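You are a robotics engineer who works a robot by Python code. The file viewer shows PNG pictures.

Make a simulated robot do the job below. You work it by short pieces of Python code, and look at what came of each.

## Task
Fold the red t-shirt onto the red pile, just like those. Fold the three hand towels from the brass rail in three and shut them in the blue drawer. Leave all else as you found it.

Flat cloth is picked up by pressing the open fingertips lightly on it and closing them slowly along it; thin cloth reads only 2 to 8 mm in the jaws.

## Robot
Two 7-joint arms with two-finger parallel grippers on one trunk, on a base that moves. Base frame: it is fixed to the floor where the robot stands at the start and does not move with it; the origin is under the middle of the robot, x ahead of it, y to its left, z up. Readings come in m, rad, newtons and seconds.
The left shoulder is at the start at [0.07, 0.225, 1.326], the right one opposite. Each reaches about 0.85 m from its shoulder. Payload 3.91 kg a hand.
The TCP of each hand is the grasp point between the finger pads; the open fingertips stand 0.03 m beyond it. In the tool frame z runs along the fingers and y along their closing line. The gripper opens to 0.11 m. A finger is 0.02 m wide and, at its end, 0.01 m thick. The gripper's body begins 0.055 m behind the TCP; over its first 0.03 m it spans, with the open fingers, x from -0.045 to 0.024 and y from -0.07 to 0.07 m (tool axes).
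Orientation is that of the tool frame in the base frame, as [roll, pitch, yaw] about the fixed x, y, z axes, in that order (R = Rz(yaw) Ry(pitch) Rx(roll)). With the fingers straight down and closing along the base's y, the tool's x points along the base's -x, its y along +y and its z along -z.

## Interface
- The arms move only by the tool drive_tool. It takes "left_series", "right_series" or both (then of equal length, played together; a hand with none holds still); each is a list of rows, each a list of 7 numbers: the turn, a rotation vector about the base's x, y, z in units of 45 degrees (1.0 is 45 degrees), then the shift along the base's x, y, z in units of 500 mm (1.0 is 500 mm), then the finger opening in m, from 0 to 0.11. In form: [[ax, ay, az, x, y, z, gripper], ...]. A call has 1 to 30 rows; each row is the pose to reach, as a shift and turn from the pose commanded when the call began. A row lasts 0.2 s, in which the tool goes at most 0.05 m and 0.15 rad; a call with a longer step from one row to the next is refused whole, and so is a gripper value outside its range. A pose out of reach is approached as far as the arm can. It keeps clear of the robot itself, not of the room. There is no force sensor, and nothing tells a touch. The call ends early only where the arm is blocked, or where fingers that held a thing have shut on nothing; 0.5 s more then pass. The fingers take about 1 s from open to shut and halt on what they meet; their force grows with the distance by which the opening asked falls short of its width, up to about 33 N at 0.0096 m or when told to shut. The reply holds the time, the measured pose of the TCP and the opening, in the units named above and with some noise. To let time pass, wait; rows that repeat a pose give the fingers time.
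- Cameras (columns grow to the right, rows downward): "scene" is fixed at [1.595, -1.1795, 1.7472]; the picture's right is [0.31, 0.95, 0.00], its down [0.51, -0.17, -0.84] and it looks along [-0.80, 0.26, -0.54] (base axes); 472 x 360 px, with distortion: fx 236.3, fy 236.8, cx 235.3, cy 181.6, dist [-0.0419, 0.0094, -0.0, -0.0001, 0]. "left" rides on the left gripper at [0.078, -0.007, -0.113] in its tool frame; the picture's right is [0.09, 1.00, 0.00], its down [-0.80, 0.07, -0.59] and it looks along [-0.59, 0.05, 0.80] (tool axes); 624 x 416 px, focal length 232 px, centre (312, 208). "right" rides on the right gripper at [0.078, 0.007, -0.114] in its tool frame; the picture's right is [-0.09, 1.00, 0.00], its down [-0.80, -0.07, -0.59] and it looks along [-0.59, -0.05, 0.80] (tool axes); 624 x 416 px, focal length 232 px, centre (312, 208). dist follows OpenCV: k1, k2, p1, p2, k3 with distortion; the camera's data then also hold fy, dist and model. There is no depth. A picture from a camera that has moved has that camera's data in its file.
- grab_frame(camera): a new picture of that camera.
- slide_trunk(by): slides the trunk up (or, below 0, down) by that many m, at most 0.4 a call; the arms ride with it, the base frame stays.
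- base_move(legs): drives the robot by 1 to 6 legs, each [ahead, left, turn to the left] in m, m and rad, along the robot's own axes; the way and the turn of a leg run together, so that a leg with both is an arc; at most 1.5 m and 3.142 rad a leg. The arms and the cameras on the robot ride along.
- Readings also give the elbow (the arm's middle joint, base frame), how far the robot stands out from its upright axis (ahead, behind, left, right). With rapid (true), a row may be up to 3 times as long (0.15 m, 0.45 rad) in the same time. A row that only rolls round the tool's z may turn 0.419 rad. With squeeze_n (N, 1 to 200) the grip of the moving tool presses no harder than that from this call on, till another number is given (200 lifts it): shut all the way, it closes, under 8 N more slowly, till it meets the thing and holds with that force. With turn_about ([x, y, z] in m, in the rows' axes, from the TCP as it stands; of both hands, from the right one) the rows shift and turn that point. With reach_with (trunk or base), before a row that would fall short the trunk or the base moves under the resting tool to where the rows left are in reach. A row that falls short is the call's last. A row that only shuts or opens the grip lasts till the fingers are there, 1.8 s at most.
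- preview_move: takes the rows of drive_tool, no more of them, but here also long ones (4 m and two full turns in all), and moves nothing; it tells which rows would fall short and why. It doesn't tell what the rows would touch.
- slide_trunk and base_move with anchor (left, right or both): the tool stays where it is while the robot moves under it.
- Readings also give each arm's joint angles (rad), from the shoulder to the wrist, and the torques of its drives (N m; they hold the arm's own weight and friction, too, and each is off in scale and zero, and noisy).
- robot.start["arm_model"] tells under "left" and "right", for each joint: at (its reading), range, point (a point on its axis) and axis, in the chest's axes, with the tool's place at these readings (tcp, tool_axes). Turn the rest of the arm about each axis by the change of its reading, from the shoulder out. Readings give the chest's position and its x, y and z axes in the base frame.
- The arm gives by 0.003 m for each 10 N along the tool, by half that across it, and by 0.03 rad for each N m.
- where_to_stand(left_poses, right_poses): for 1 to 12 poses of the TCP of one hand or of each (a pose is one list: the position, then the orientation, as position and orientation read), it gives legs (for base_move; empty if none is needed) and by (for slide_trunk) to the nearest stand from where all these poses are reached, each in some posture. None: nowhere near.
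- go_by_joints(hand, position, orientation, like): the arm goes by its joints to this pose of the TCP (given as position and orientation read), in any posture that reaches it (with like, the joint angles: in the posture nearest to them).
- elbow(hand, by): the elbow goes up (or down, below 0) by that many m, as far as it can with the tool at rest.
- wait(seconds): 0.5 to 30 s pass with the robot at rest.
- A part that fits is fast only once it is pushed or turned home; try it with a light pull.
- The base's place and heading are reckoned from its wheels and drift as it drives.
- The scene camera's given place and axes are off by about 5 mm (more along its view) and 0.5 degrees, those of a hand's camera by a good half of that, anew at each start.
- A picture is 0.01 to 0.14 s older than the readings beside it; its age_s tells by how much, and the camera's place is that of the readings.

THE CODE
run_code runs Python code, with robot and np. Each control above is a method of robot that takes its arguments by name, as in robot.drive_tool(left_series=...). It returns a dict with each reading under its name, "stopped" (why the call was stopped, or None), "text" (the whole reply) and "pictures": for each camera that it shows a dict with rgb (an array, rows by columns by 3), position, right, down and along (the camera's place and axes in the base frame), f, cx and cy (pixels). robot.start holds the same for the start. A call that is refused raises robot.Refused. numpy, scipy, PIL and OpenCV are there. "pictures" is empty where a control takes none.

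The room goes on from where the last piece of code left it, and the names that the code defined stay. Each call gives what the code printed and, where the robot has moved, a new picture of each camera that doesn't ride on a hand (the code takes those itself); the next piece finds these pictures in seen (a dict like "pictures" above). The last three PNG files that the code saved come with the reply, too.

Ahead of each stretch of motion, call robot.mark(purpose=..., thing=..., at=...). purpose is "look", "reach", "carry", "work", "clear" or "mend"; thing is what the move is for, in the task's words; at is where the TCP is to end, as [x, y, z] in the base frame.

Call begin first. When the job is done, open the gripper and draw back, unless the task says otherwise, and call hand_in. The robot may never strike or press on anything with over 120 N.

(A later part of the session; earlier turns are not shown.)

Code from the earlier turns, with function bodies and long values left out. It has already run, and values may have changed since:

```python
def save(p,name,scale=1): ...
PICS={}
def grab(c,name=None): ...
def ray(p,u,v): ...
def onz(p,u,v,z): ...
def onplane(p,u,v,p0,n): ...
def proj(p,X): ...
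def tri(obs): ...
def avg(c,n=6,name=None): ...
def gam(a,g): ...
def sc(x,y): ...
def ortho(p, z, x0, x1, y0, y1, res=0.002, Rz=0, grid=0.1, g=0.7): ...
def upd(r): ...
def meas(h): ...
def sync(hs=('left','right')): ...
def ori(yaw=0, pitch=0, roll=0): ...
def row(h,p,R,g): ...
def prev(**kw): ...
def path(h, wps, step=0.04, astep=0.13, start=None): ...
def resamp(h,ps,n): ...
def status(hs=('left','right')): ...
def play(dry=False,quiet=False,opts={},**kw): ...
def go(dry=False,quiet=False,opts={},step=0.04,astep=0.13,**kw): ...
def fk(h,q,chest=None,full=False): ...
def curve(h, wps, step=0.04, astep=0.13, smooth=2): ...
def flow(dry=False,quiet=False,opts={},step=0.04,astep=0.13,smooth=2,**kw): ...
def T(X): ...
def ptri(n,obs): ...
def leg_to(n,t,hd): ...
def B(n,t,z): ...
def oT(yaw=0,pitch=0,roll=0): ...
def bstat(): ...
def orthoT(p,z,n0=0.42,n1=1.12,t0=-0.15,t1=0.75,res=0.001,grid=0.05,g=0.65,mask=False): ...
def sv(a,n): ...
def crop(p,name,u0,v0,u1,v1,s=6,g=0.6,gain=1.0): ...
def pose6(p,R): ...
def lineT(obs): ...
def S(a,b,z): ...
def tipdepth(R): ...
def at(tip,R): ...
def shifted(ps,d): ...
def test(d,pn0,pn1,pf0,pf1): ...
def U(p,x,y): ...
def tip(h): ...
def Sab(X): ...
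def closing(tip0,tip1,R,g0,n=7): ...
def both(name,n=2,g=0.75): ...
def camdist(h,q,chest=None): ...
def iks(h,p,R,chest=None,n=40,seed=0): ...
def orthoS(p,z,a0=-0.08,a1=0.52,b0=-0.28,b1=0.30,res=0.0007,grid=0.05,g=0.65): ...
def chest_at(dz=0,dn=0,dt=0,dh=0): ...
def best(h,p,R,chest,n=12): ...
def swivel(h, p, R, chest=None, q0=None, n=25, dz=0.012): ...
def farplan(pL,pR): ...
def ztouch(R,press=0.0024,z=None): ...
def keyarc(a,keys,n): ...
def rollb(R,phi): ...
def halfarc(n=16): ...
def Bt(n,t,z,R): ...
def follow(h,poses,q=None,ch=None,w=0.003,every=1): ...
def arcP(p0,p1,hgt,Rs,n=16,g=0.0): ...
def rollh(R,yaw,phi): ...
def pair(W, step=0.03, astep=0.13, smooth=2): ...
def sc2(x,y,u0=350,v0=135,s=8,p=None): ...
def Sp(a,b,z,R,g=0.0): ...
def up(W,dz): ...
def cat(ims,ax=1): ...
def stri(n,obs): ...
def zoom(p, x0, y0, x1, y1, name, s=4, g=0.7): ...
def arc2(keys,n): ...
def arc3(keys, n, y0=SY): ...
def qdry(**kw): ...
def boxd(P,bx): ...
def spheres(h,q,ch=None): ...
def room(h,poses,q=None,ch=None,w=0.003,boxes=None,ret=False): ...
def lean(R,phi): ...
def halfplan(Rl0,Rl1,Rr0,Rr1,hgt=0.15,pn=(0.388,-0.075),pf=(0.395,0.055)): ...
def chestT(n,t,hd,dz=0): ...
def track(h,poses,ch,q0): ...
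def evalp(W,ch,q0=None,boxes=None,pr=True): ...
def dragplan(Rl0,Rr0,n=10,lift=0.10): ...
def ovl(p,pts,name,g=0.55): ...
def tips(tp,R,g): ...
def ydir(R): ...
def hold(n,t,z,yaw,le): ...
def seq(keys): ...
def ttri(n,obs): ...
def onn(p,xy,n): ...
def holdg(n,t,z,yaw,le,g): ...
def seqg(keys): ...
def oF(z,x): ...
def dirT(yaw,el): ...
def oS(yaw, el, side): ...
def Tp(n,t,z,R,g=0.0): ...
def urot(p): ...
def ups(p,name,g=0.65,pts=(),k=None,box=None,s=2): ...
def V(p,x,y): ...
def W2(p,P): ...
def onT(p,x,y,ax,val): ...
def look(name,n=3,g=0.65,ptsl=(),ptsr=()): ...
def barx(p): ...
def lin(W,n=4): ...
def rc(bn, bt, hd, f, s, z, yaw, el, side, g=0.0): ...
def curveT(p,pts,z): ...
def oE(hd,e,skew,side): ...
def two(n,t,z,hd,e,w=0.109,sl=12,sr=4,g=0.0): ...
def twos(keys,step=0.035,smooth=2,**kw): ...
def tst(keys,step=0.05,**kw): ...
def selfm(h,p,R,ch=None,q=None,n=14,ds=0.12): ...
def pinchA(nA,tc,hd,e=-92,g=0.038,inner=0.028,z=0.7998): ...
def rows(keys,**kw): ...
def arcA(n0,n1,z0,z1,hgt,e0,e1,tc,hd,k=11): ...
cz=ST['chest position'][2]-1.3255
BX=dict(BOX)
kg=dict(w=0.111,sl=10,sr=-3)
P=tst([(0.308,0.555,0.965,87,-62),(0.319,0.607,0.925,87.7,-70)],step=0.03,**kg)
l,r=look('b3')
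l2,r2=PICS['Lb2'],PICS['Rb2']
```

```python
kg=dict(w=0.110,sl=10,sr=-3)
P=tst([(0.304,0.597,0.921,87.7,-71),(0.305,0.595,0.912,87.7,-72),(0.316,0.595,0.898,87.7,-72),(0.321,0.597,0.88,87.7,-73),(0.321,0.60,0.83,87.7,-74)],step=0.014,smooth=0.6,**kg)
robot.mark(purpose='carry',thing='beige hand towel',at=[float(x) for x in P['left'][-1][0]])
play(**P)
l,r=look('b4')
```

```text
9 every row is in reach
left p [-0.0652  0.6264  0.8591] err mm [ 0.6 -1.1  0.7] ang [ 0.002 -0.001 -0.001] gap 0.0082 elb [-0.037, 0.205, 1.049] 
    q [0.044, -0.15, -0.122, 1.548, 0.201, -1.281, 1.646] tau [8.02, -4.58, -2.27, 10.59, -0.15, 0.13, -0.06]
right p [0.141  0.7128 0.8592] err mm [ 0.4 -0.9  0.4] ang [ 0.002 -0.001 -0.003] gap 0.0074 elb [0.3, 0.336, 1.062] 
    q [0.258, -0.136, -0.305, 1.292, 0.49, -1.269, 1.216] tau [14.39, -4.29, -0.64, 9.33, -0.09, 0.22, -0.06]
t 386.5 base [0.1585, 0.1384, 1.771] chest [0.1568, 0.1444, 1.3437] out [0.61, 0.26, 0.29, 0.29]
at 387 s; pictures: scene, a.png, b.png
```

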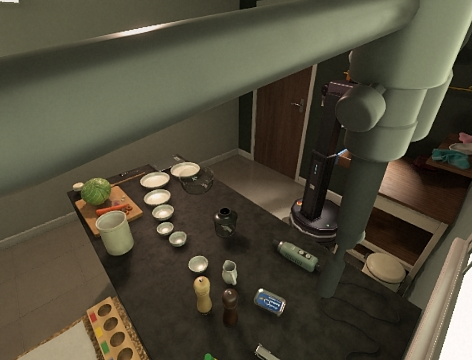

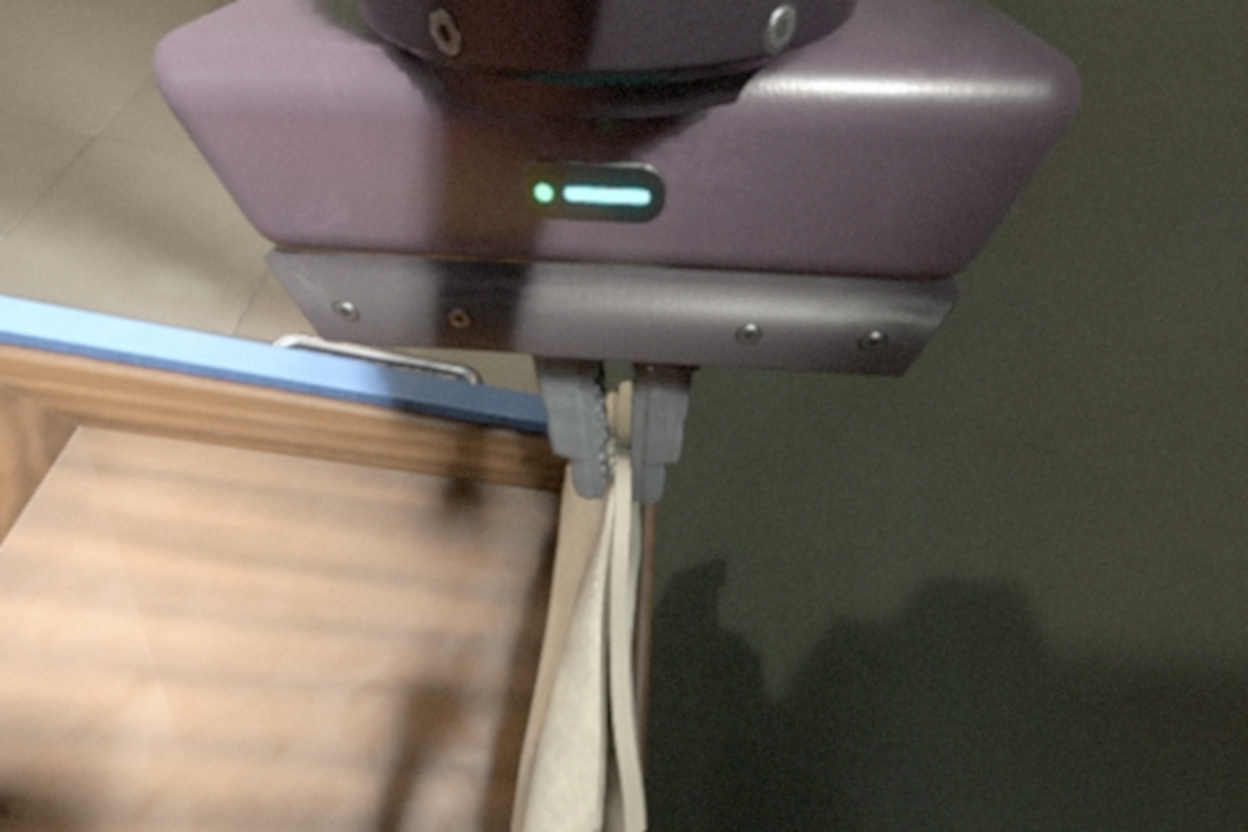

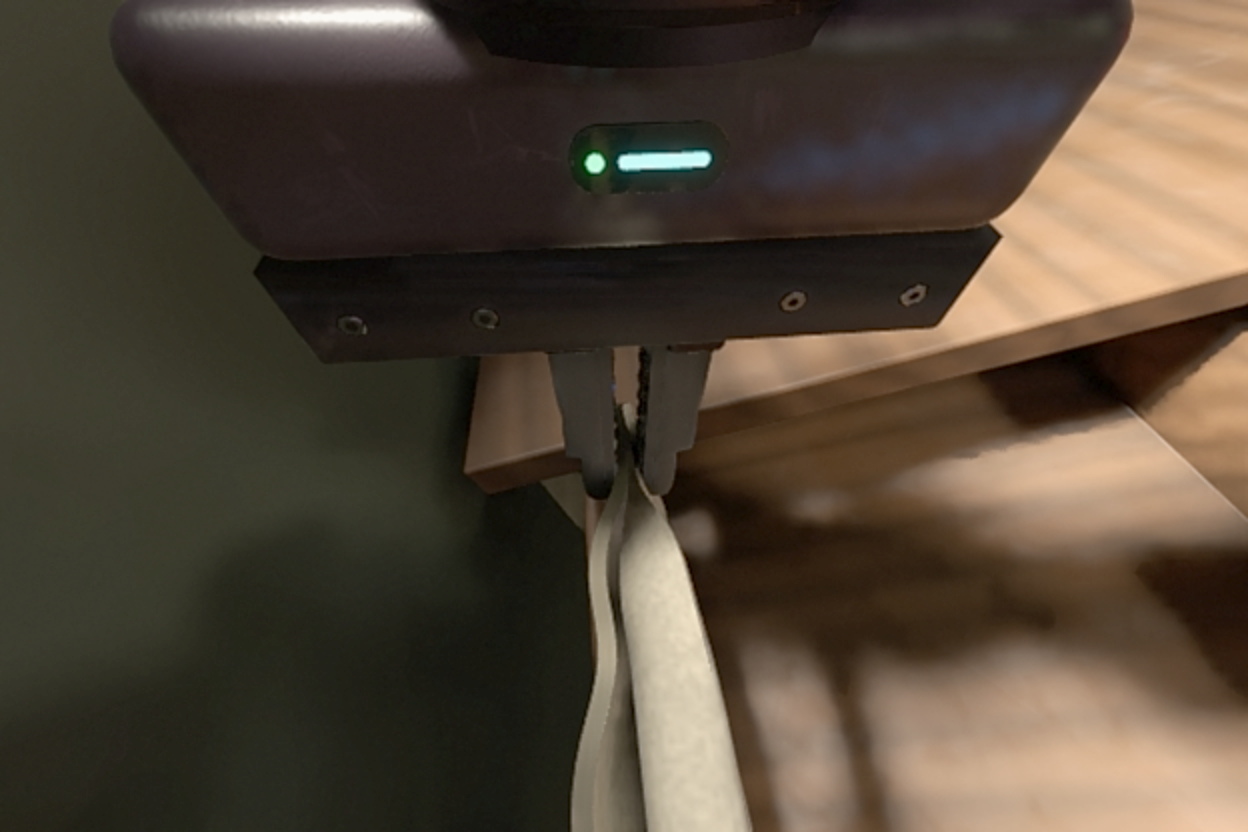

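```python
l3,r3=PICS['Lb3'],PICS['Rb3']
ttri('floor corner',[V(l3,119,463),V(l,78,425)])
print('front floor line',onT(l,555,492,'z',0.68),'far wall top outer',onT(l,655,520,'z',0.762),onT(l,648,720,'z',0.762),onT(r,585,505,'z',0.762),onT(r,593,650,'z',0.762))
ups(l,'a.png',box=(450,350,750,650),s=3); ups(r,'b.png',box=(480,380,780,680),g=0.5,s=3);
```

```text
floor corner [0.168 0.33  0.675] [[0.2, -0.2], [-0.2, 0.2]]
front floor line [0.1756 0.5959 0.68  ] far wall top outer [0.2069 0.6384 0.762 ] [0.2908 0.6367 0.762 ] [0.465  0.6304 0.762 ] [0.396  0.6323 0.762 ]
at 387 s; pictures: a.png, b.png
```

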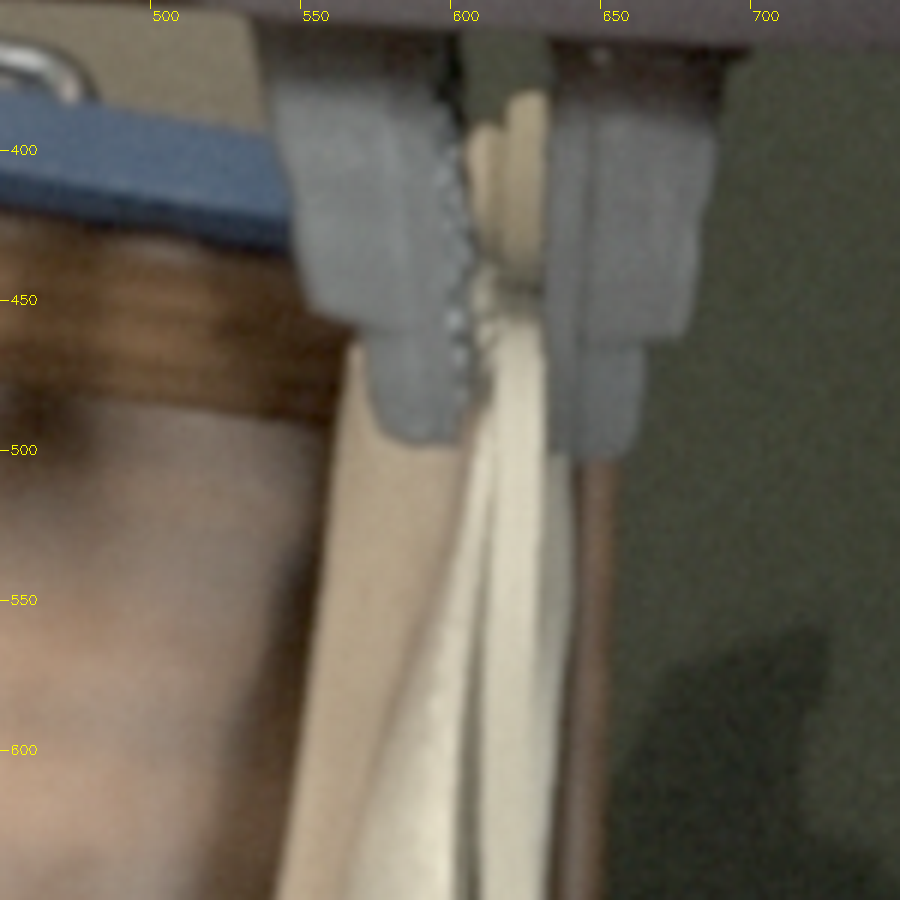

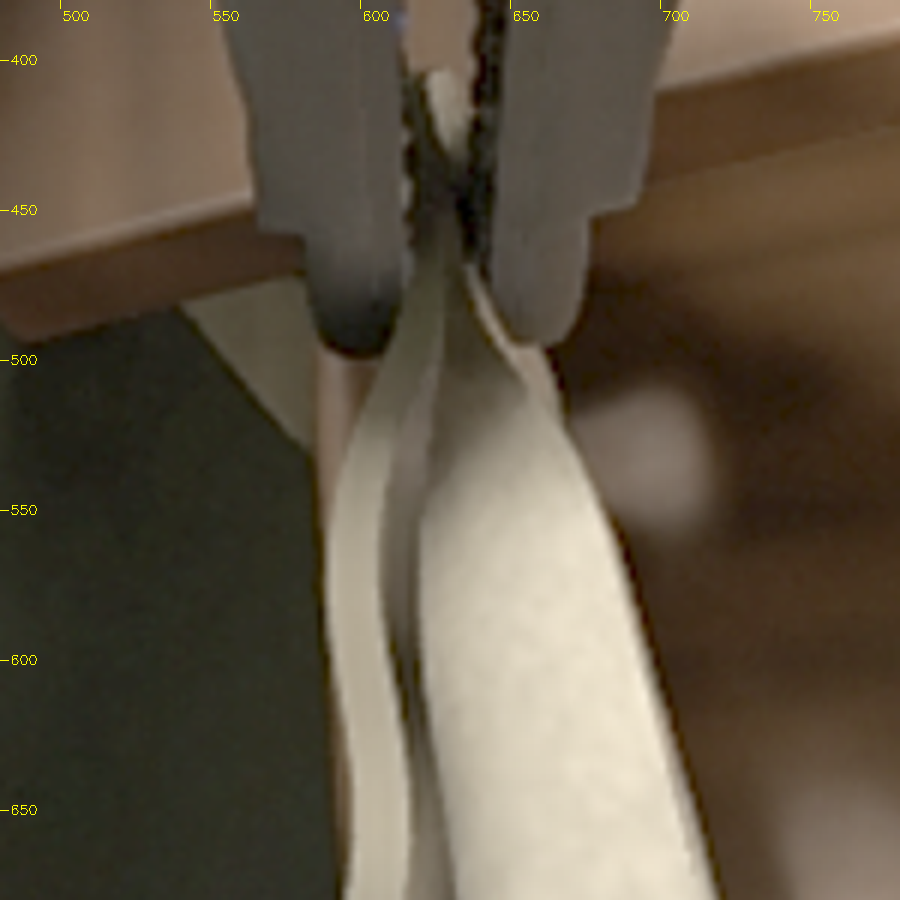

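```python
kg=dict(w=0.111,sl=10,sr=-4)
P=tst([(0.321,0.602,0.80,87.7,-74),(0.321,0.585,0.781,87.7,-73),(0.321,0.548,0.757,87.7,-73),(0.321,0.508,0.743,87.7,-74)],step=0.022,smooth=1,**kg)
for h in P: room(h,P[h],boxes=BX)
robot.mark(purpose='carry',thing='beige hand towel',at=[float(x) for x in P['left'][-1][0]])
play(**P)
l,r=look('b5')
```

```text
7 every row is in reach
left {'wall': (0.021, 'hand', 0), 'front': (0.027, 'hand', 6)}
right {'wall': (0.032, 'hand', 0), 'table': (0.016, 'hand', 6)}
left p [-0.0276  0.5416  0.7722] err mm [ 0.2 -2.1  0.8] ang [ 0.004  0.    -0.001] gap 0.0082 elb [-0.025, 0.132, 1.049] 
    q [-0.206, -0.136, -0.182, 1.539, 0.169, -1.025, 1.705] tau [5.1, -4.76, -2.43, 9.33, -0.12, 0.06, -0.11]
right p [0.1804 0.6278 0.7734] err mm [ 0.5 -2.7  1.6] ang [-0.001  0.002 -0.   ] gap 0.0074 elb [0.329, 0.257, 1.045] 
    q [-0.028, -0.094, -0.278, 1.384, 0.393, -1.072, 1.272] tau [9.48, -3.3, -1.31, 8.54, 0.04, 0.21, -0.06]
t 389.2 base [0.1585, 0.1384, 1.771] chest [0.1572, 0.1431, 1.3433] out [0.52, 0.26, 0.29, 0.28]
at 389 s; pictures: scene, a.png, b.png
```

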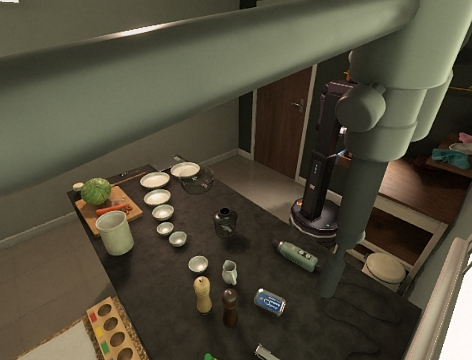

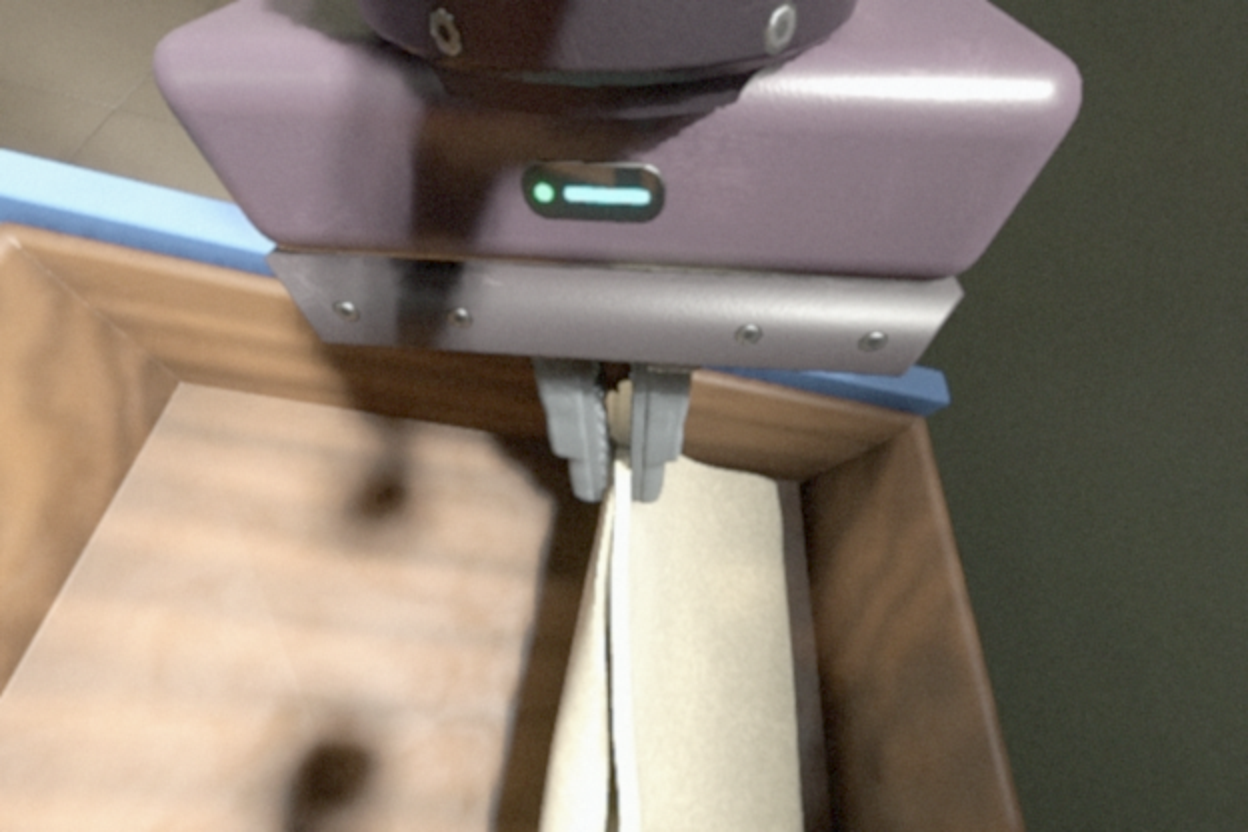

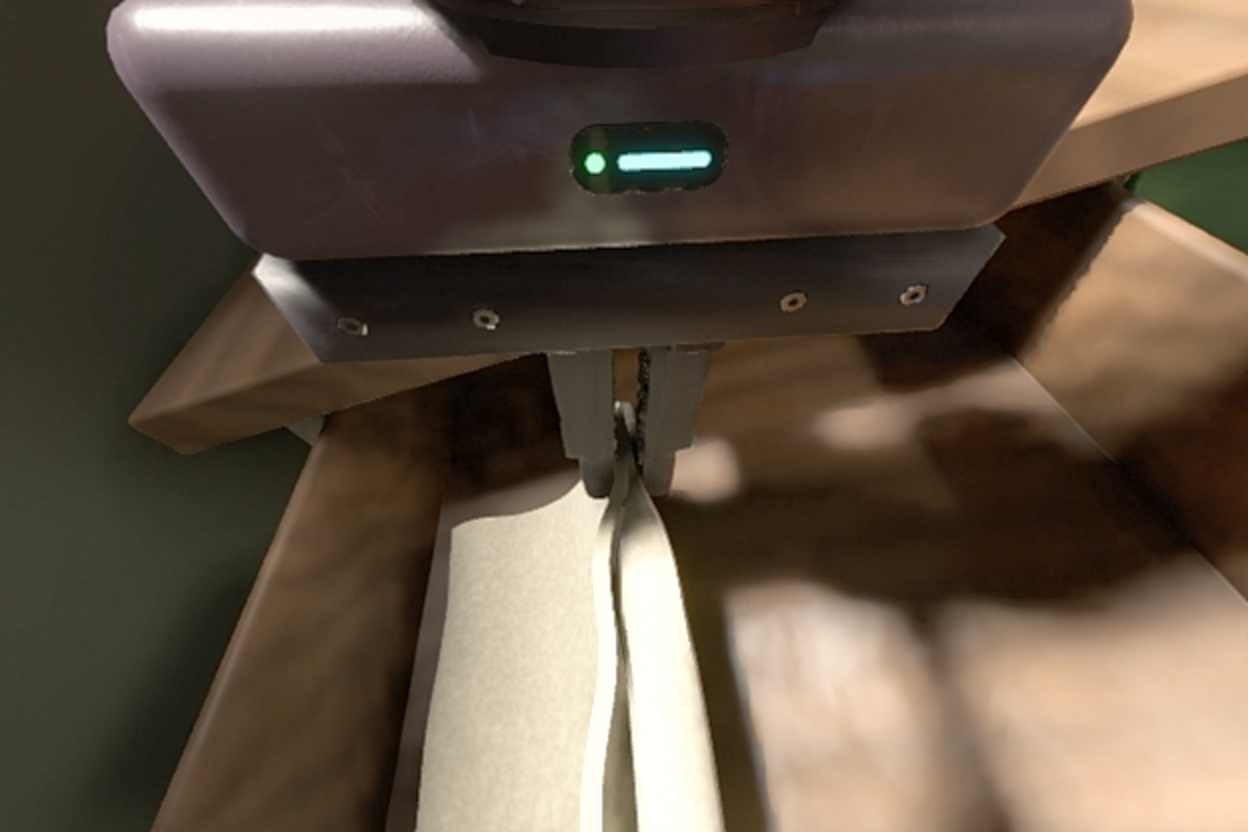

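```python
P=tst([(0.321,0.499,0.743,87.7,-73,dict(g=0.016)),(0.320,0.488,0.745,87.7,-72,dict(g=0.036)),(0.320,0.476,0.749,87.7,-71,dict(g=0.04)),(0.319,0.455,0.765,87.7,-69,dict(g=0.04)),(0.32,0.435,0.83,87.7,-58,dict(g=0.035))],step=0.014,smooth=0.6,**kg)
for h in P: room(h,P[h],boxes=BX)
robot.mark(purpose='clear',thing='beige hand towel',at=[float(x) for x in P['left'][-1][0]])
play(**P,opts=dict(squeeze_n=200))
l,r=look('b6')
```

```text
10 every row is in reach
left {'front': (0.026, 'hand', 0), 'sideN': (0.068, 'hand', 3)}
right {'table': (0.015, 'hand', 0), 'sideN': (0.066, 'hand', 3)}
left p [0.0051 0.4687 0.8558] err mm [ 0.1 -1.5  0.7] ang [ 0.001 -0.002 -0.005] gap 0.0362 elb [-0.058, 0.024, 1.078] 
    q [-0.546, 0.063, -0.515, 1.977, 0.539, -0.801, 1.613] tau [0.78, -4.64, -2.1, 9.43, -0.3, 0.32, -0.11]
right p [0.2129 0.5552 0.8572] err mm [ 0.1 -1.7  1.8] ang [ 0.002 -0.003  0.003] gap 0.0339 elb [0.386, 0.135, 1.068] 
    q [-0.473, 0.014, -0.319, 1.953, 0.38, -0.895, 1.274] tau [3.08, -1.94, -1.43, 8.74, -0.13, 0.64, -0.05]
t 392.1 base [0.1585, 0.1384, 1.771] chest [0.1575, 0.1417, 1.3435] out [0.44, 0.26, 0.3, 0.28]
at 392 s; pictures: scene, a.png, b.png
```

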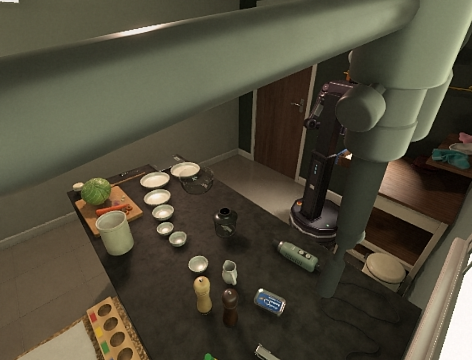

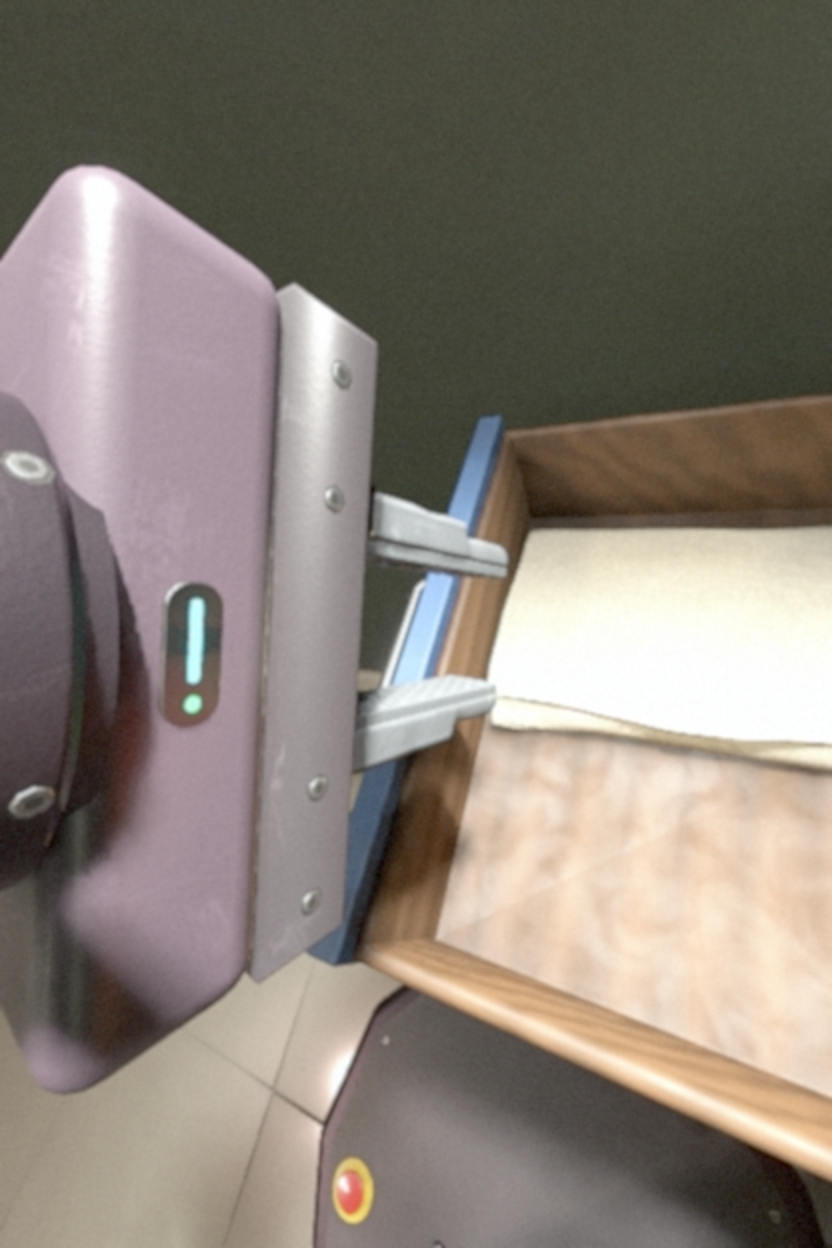

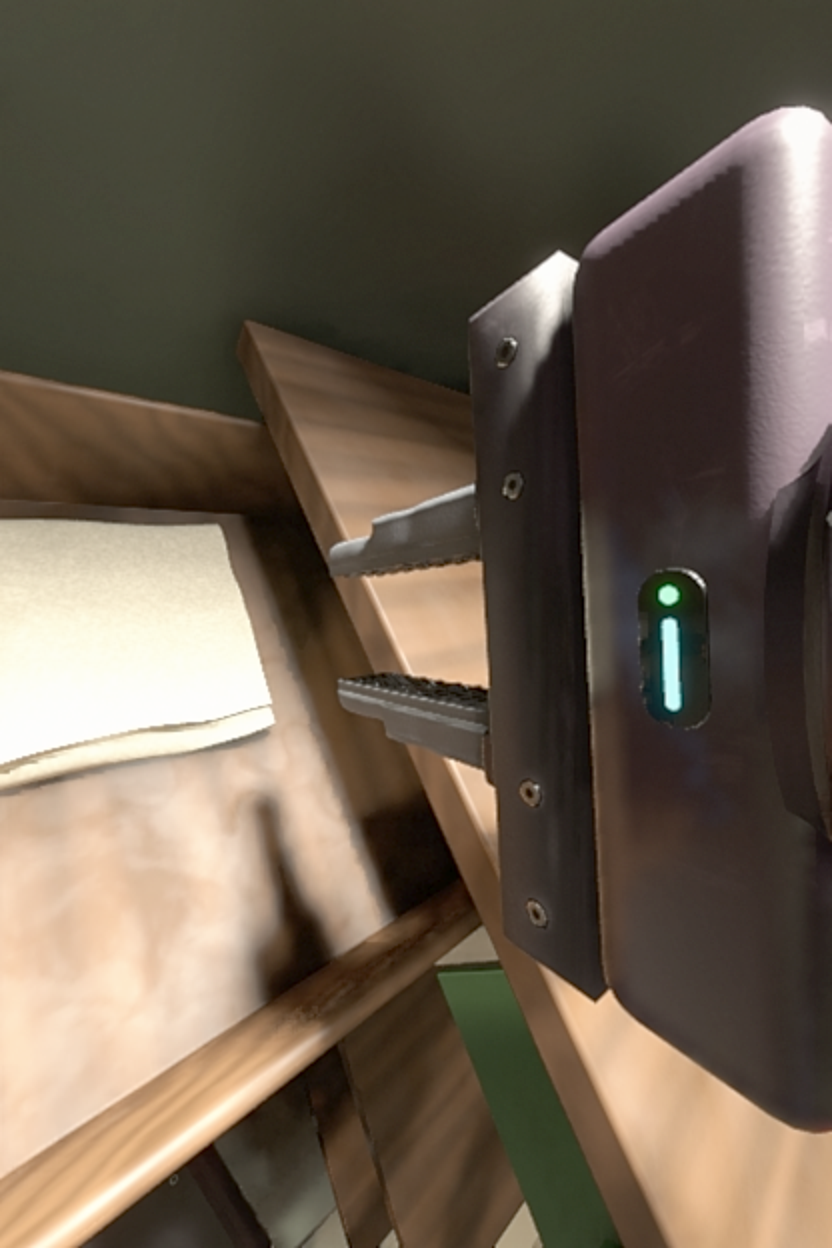

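```python
print('far corners',onT(l,528,530,'z',0.692),onT(r,220,525,'z',0.692),'near',onT(l,493,727,'z',0.685),onT(r,275,724,'z',0.685),onT(l,830,770,'z',0.685))
print('far floor',onT(l,531,516,'z',0.678),onT(r,245,515,'z',0.678))
# stored pictures of the rail
for k in ['Lt0','Rt0','Lt1','Rt1','Lt2','Rt2']:
    p=PICS[k]; print(k,T(p['position']).round(3),T(p['along']).round(2))
for st in [(0.2021,0.0584,76.5)]:
  for sl,sr in [(0,0),(10,-4),(5,5),(-5,10),(15,10)]:
    W=rows([(0.335,0.44,0.92,88,-40),(0.36,0.48,1.03,88,0),(0.374,0.53,1.125,88,38),(0.374,0.583,1.178,88,50),(0.374,0.605,1.22,88,50)],w=0.115,sl=sl,sr=sr,g=0.03)
    print(st,sl,sr); Q=evalp(W,chestT(*st,cz),boxes=BX)
    print('     ',Q['left'][-1].round(2),Q['right'][-1].round(2))
```

```text
far corners [0.1807 0.605  0.692 ] [0.4643 0.5969 0.692 ] near [0.1805 0.4486 0.685 ] [0.4555 0.4449 0.685 ] [0.3465 0.4517 0.685 ]
far floor [0.1771 0.6326 0.678 ] [0.4938 0.6204 0.678 ]
Lt0 [0.544 0.397 1.042] [-0.24  0.86  0.45]
Rt0 [0.666 0.429 1.041] [0.7  0.55 0.45]
Lt1 [0.58  0.479 1.056] [-0.3   0.63  0.72]
Rt1 [0.637 0.492 1.077] [0.66 0.53 0.54]
Lt2 [0.585 0.499 1.114] [-0.3   0.63  0.72]
Rt2 [0.679 0.517 1.127] [0.66 0.53 0.54]
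(0.2021, 0.0584, 76.5) 0 0
   left err 0.0001 @ 0 cam 0.11 {}
   right err 0.0001 @ 0 cam 0.11 {}
   arms (np.float64(0.022), 'cam', 'cam', 0)
      [ 0.1  -0.   -0.68  1.55  0.87  0.79  1.56] [ 0.04  0.02 -0.14  1.61 -0.03  0.8   1.61]
(0.2021, 0.0584, 76.5) 10 -4
   left err 0.0001 @ 2 cam 0.11 {}
   right err 0.0001 @ 2 cam 0.11 {}
   arms (np.float64(0.041), 'cam', 'cam', 0)
      [ 0.06  0.14 -0.64  1.67  0.67  0.72  1.49] [ 0.04  0.01 -0.2   1.61  0.12  0.79  1.67]
(0.2021, 0.0584, 76.5) 5 5
   left err 0.0001 @ 0 cam 0.11 {}
   right err 0.0001 @ 0 cam 0.11 {}
   arms (np.float64(0.049), 'cam', 'cam', 0)
      [ 0.08  0.08 -0.67  1.61  0.77  0.75  1.53] [ 0.05  0.04 -0.07  1.6  -0.2   0.8   1.56]
(0.2021, 0.0584, 76.5) -5 10
   left err 0.0001 @ 0 cam 0.11 {}
   right err 0.0002 @ 0 cam 0.11 {}
   arms (np.float64(0.038), 'cam', 'cam', 0)
      [ 0.12 -0.08 -0.67  1.49  0.96  0.82  1.6 ] [ 0.07  0.08 -0.04  1.58 -0.31  0.81  1.53]
(0.2021, 0.0584, 76.5) 15 10
   left err 0.0001 @ 1 cam 0.11 {}
   right err 0.0002 @ 0 cam 0.11 {}
   arms (np.float64(0.091), 'cam', 'cam', 0)
      [ 0.03  0.2  -0.6   1.72  0.55  0.69  1.46] [ 0.07  0.08 -0.04  1.58 -0.31  0.81  1.53]
at 392 s; pictures: none, as the robot has not moved
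```

```python
kr=dict(w=0.115,sl=6,sr=3,g=0.03)
P=tst([(0.335,0.45,0.92,88,-32),(0.36,0.485,1.03,88,5),(0.374,0.53,1.125,88,38)],step=0.04,**kr)
for h in P: room(h,P[h],boxes=BX)
robot.mark(purpose='reach',thing='blue hand towel',at=[float(x) for x in P['left'][-1][0]])
play(**P)
l,r=look('c0')
```

```text
14 every row is in reach
left {}
right {}
left p [0.0154 0.5709 1.1076] err mm [-0.   0.3  1. ] ang [-0.005  0.    -0.   ] gap 0.0302 elb [-0.082, 0.119, 1.047] 
    q [-0.188, 0.096, -0.785, 1.681, 0.883, 0.766, 1.524] tau [4.26, -5.42, -0.72, 10.24, -0.01, 0.58, -0.1]
right p [0.2318 0.6613 1.1067] err mm [ 0.3 -0.9  0.1] ang [-0.    -0.001  0.004] gap 0.031 elb [0.398, 0.186, 1.053] 
    q [-0.312, 0.068, -0.03, 1.77, -0.201, 0.787, 1.567] tau [5.39, -0.69, 0.55, 9.67, -0.01, 1.02, 0.01]
t 396.0 base [0.1585, 0.1384, 1.771] chest [0.158, 0.1427, 1.3436] out [0.54, 0.26, 0.31, 0.3]
at 396 s; pictures: scene, a.png, b.png
```

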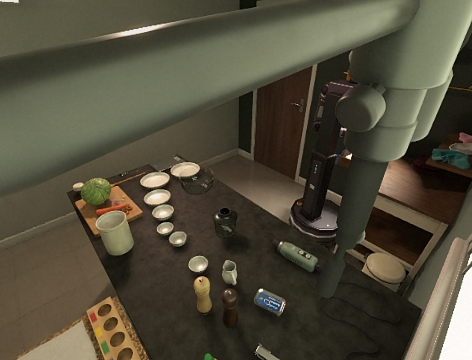

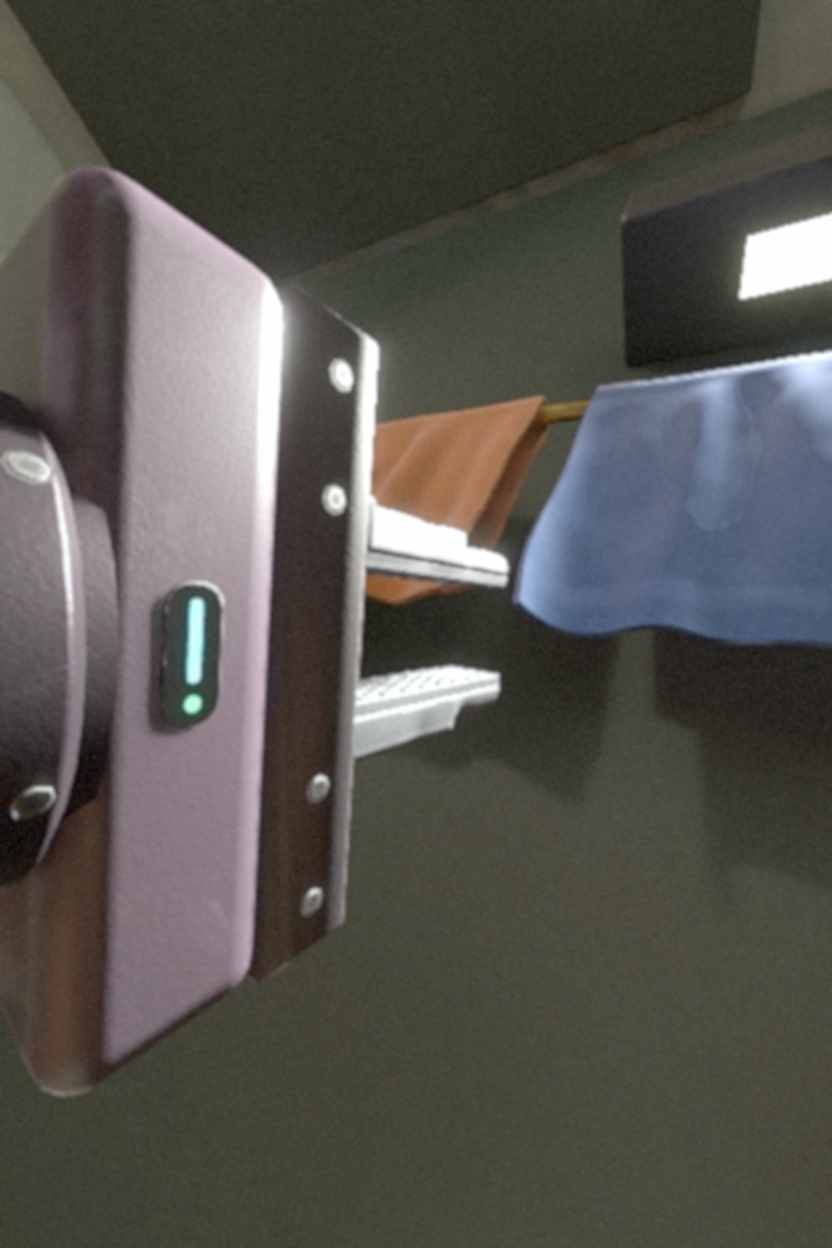

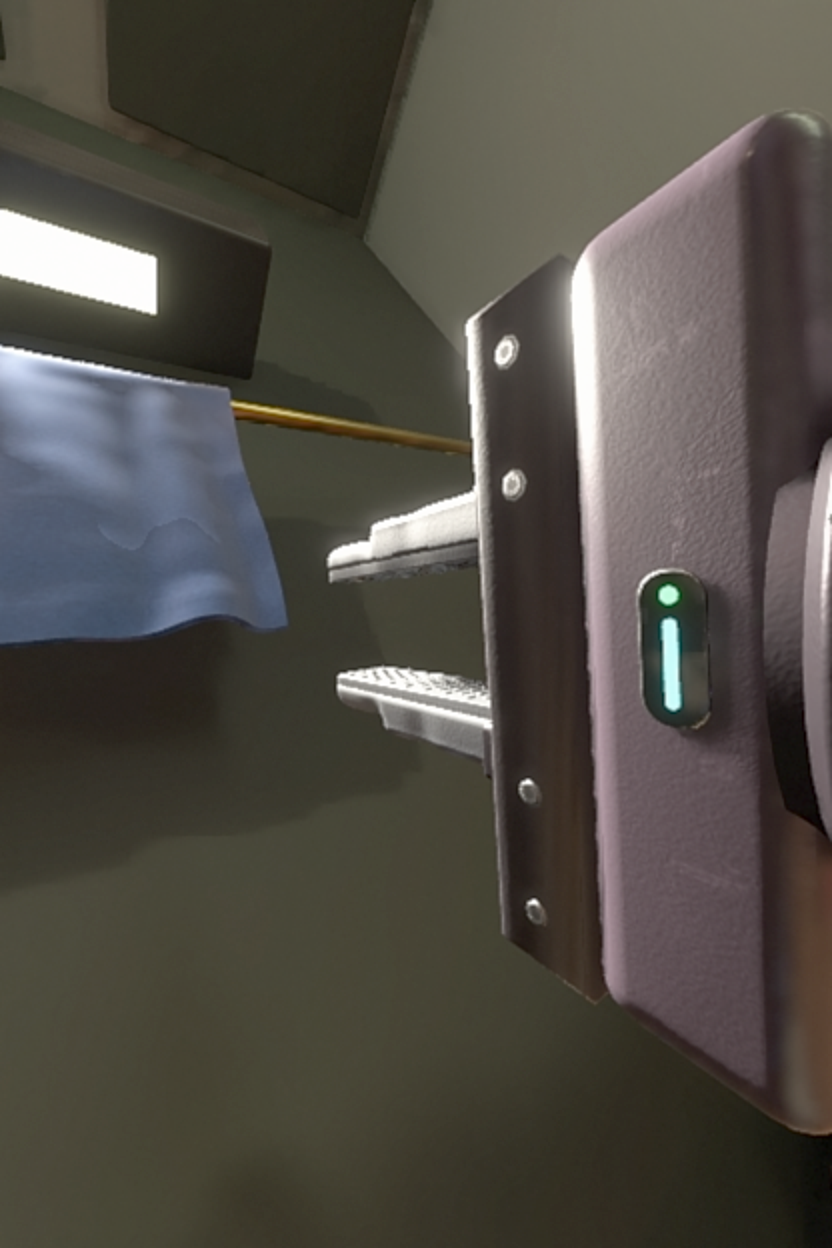

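```python
for t in (0.59,0.60,0.61,0.62,0.63): print(t,onT(l,515,599,'t',t),onT(r,288,627,'t',t), onT(l,800,645,'t',t),onT(r,30,642,'t',t))
print('top',onT(l,597,387,'t',0.612),onT(r,229,389,'t',0.608), 'rail',onT(l,565,410,'t',0.622),onT(r,260,413,'t',0.616))
ups(l,'a.png',g=0.5,box=(440,330,832,700),s=3); ups(r,'b.png',g=0.5,box=(0,330,392,700),s=3);
```

```text
0.59 [0.2472 0.59   1.1826] [0.4937 0.59   1.1716] [0.3605 0.59   1.1717] [0.3945 0.59   1.1737]
0.6 [0.2433 0.6    1.1905] [0.498  0.6    1.1788] [0.3629 0.6    1.179 ] [0.3934 0.6    1.1811]
0.61 [0.2395 0.61   1.1984] [0.5023 0.61   1.1861] [0.3653 0.61   1.1864] [0.3923 0.61   1.1884]
0.62 [0.2356 0.62   1.2064] [0.5066 0.62   1.1933] [0.3678 0.62   1.1937] [0.3912 0.62   1.1957]
0.63 [0.2318 0.63   1.2143] [0.5109 0.63   1.2005] [0.3702 0.63   1.201 ] [0.3901 0.63   1.2031]
top [0.247  0.612  1.4191] [0.5177 0.608  1.4269] rail [0.2236 0.622  1.4084] [0.541  0.616  1.4134]
at 396 s; pictures: a.png, b.png
```

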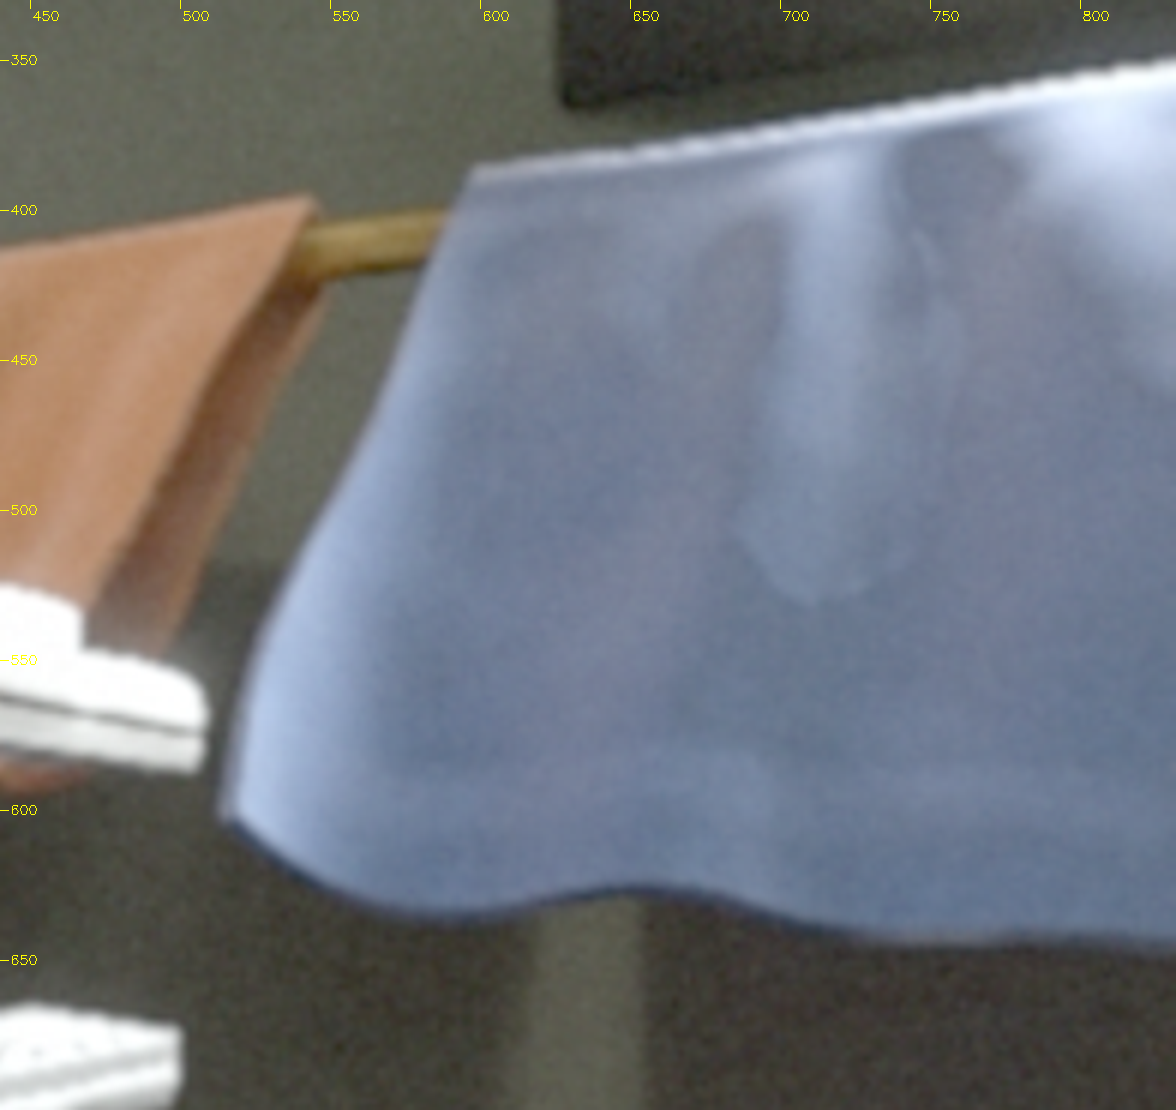

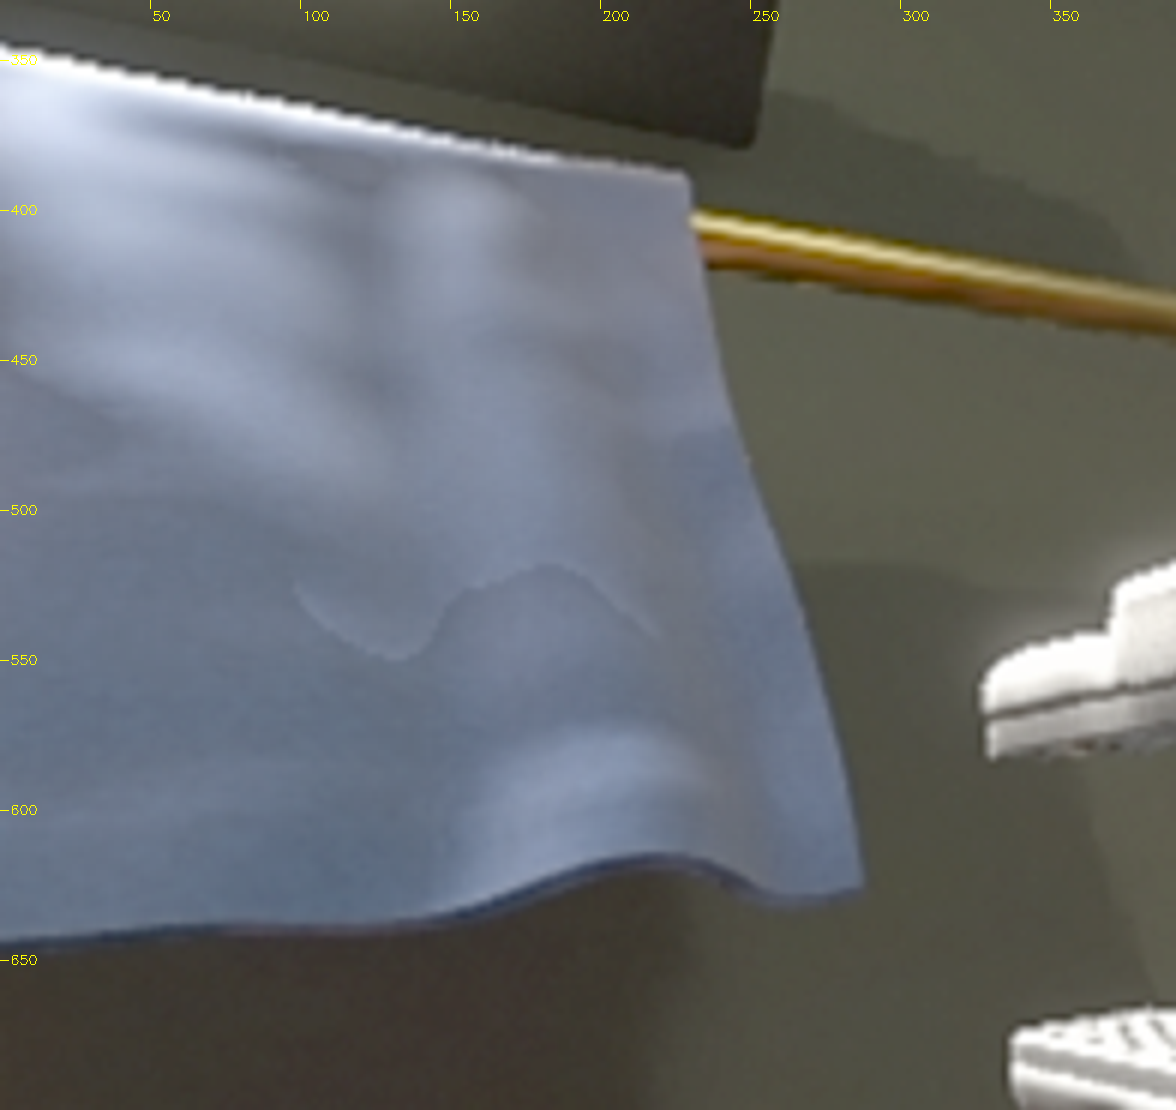

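```python
kr=dict(w=0.11,sl=6,sr=3,g=0.032)
P=tst([(0.373,0.574,1.150,88,52)],step=0.03,**kr)
robot.mark(purpose='reach',thing='blue hand towel',at=[float(x) for x in P['left'][-1][0]])
play(**P)
l,r=look('c1')
```

```text
2 every row is in reach
left p [-0.0015  0.6151  1.1273] err mm [-0.  -1.6  0.8] ang [-0.001  0.005  0.   ] gap 0.0333 elb [-0.074, 0.179, 1.044] 
    q [-0.003, 0.024, -0.675, 1.452, 0.85, 0.99, 1.614] tau [6.43, -6.08, -0.65, 9.69, 0.28, 0.51, -0.12]
right p [0.2057 0.7025 1.1273] err mm [ 0.3 -2.   0.9] ang [-0.005  0.003 -0.002] gap 0.031 elb [0.371, 0.26, 1.043] 
    q [-0.049, 0.031, -0.084, 1.499, -0.194, 1.031, 1.515] tau [9.82, -0.68, 0.58, 9.2, -0.09, 0.82, -0.01]
t 398.2 base [0.1585, 0.1384, 1.771] chest [0.1577, 0.1434, 1.3436] out [0.58, 0.26, 0.29, 0.28]
at 398 s; pictures: scene, a.png, b.png
```

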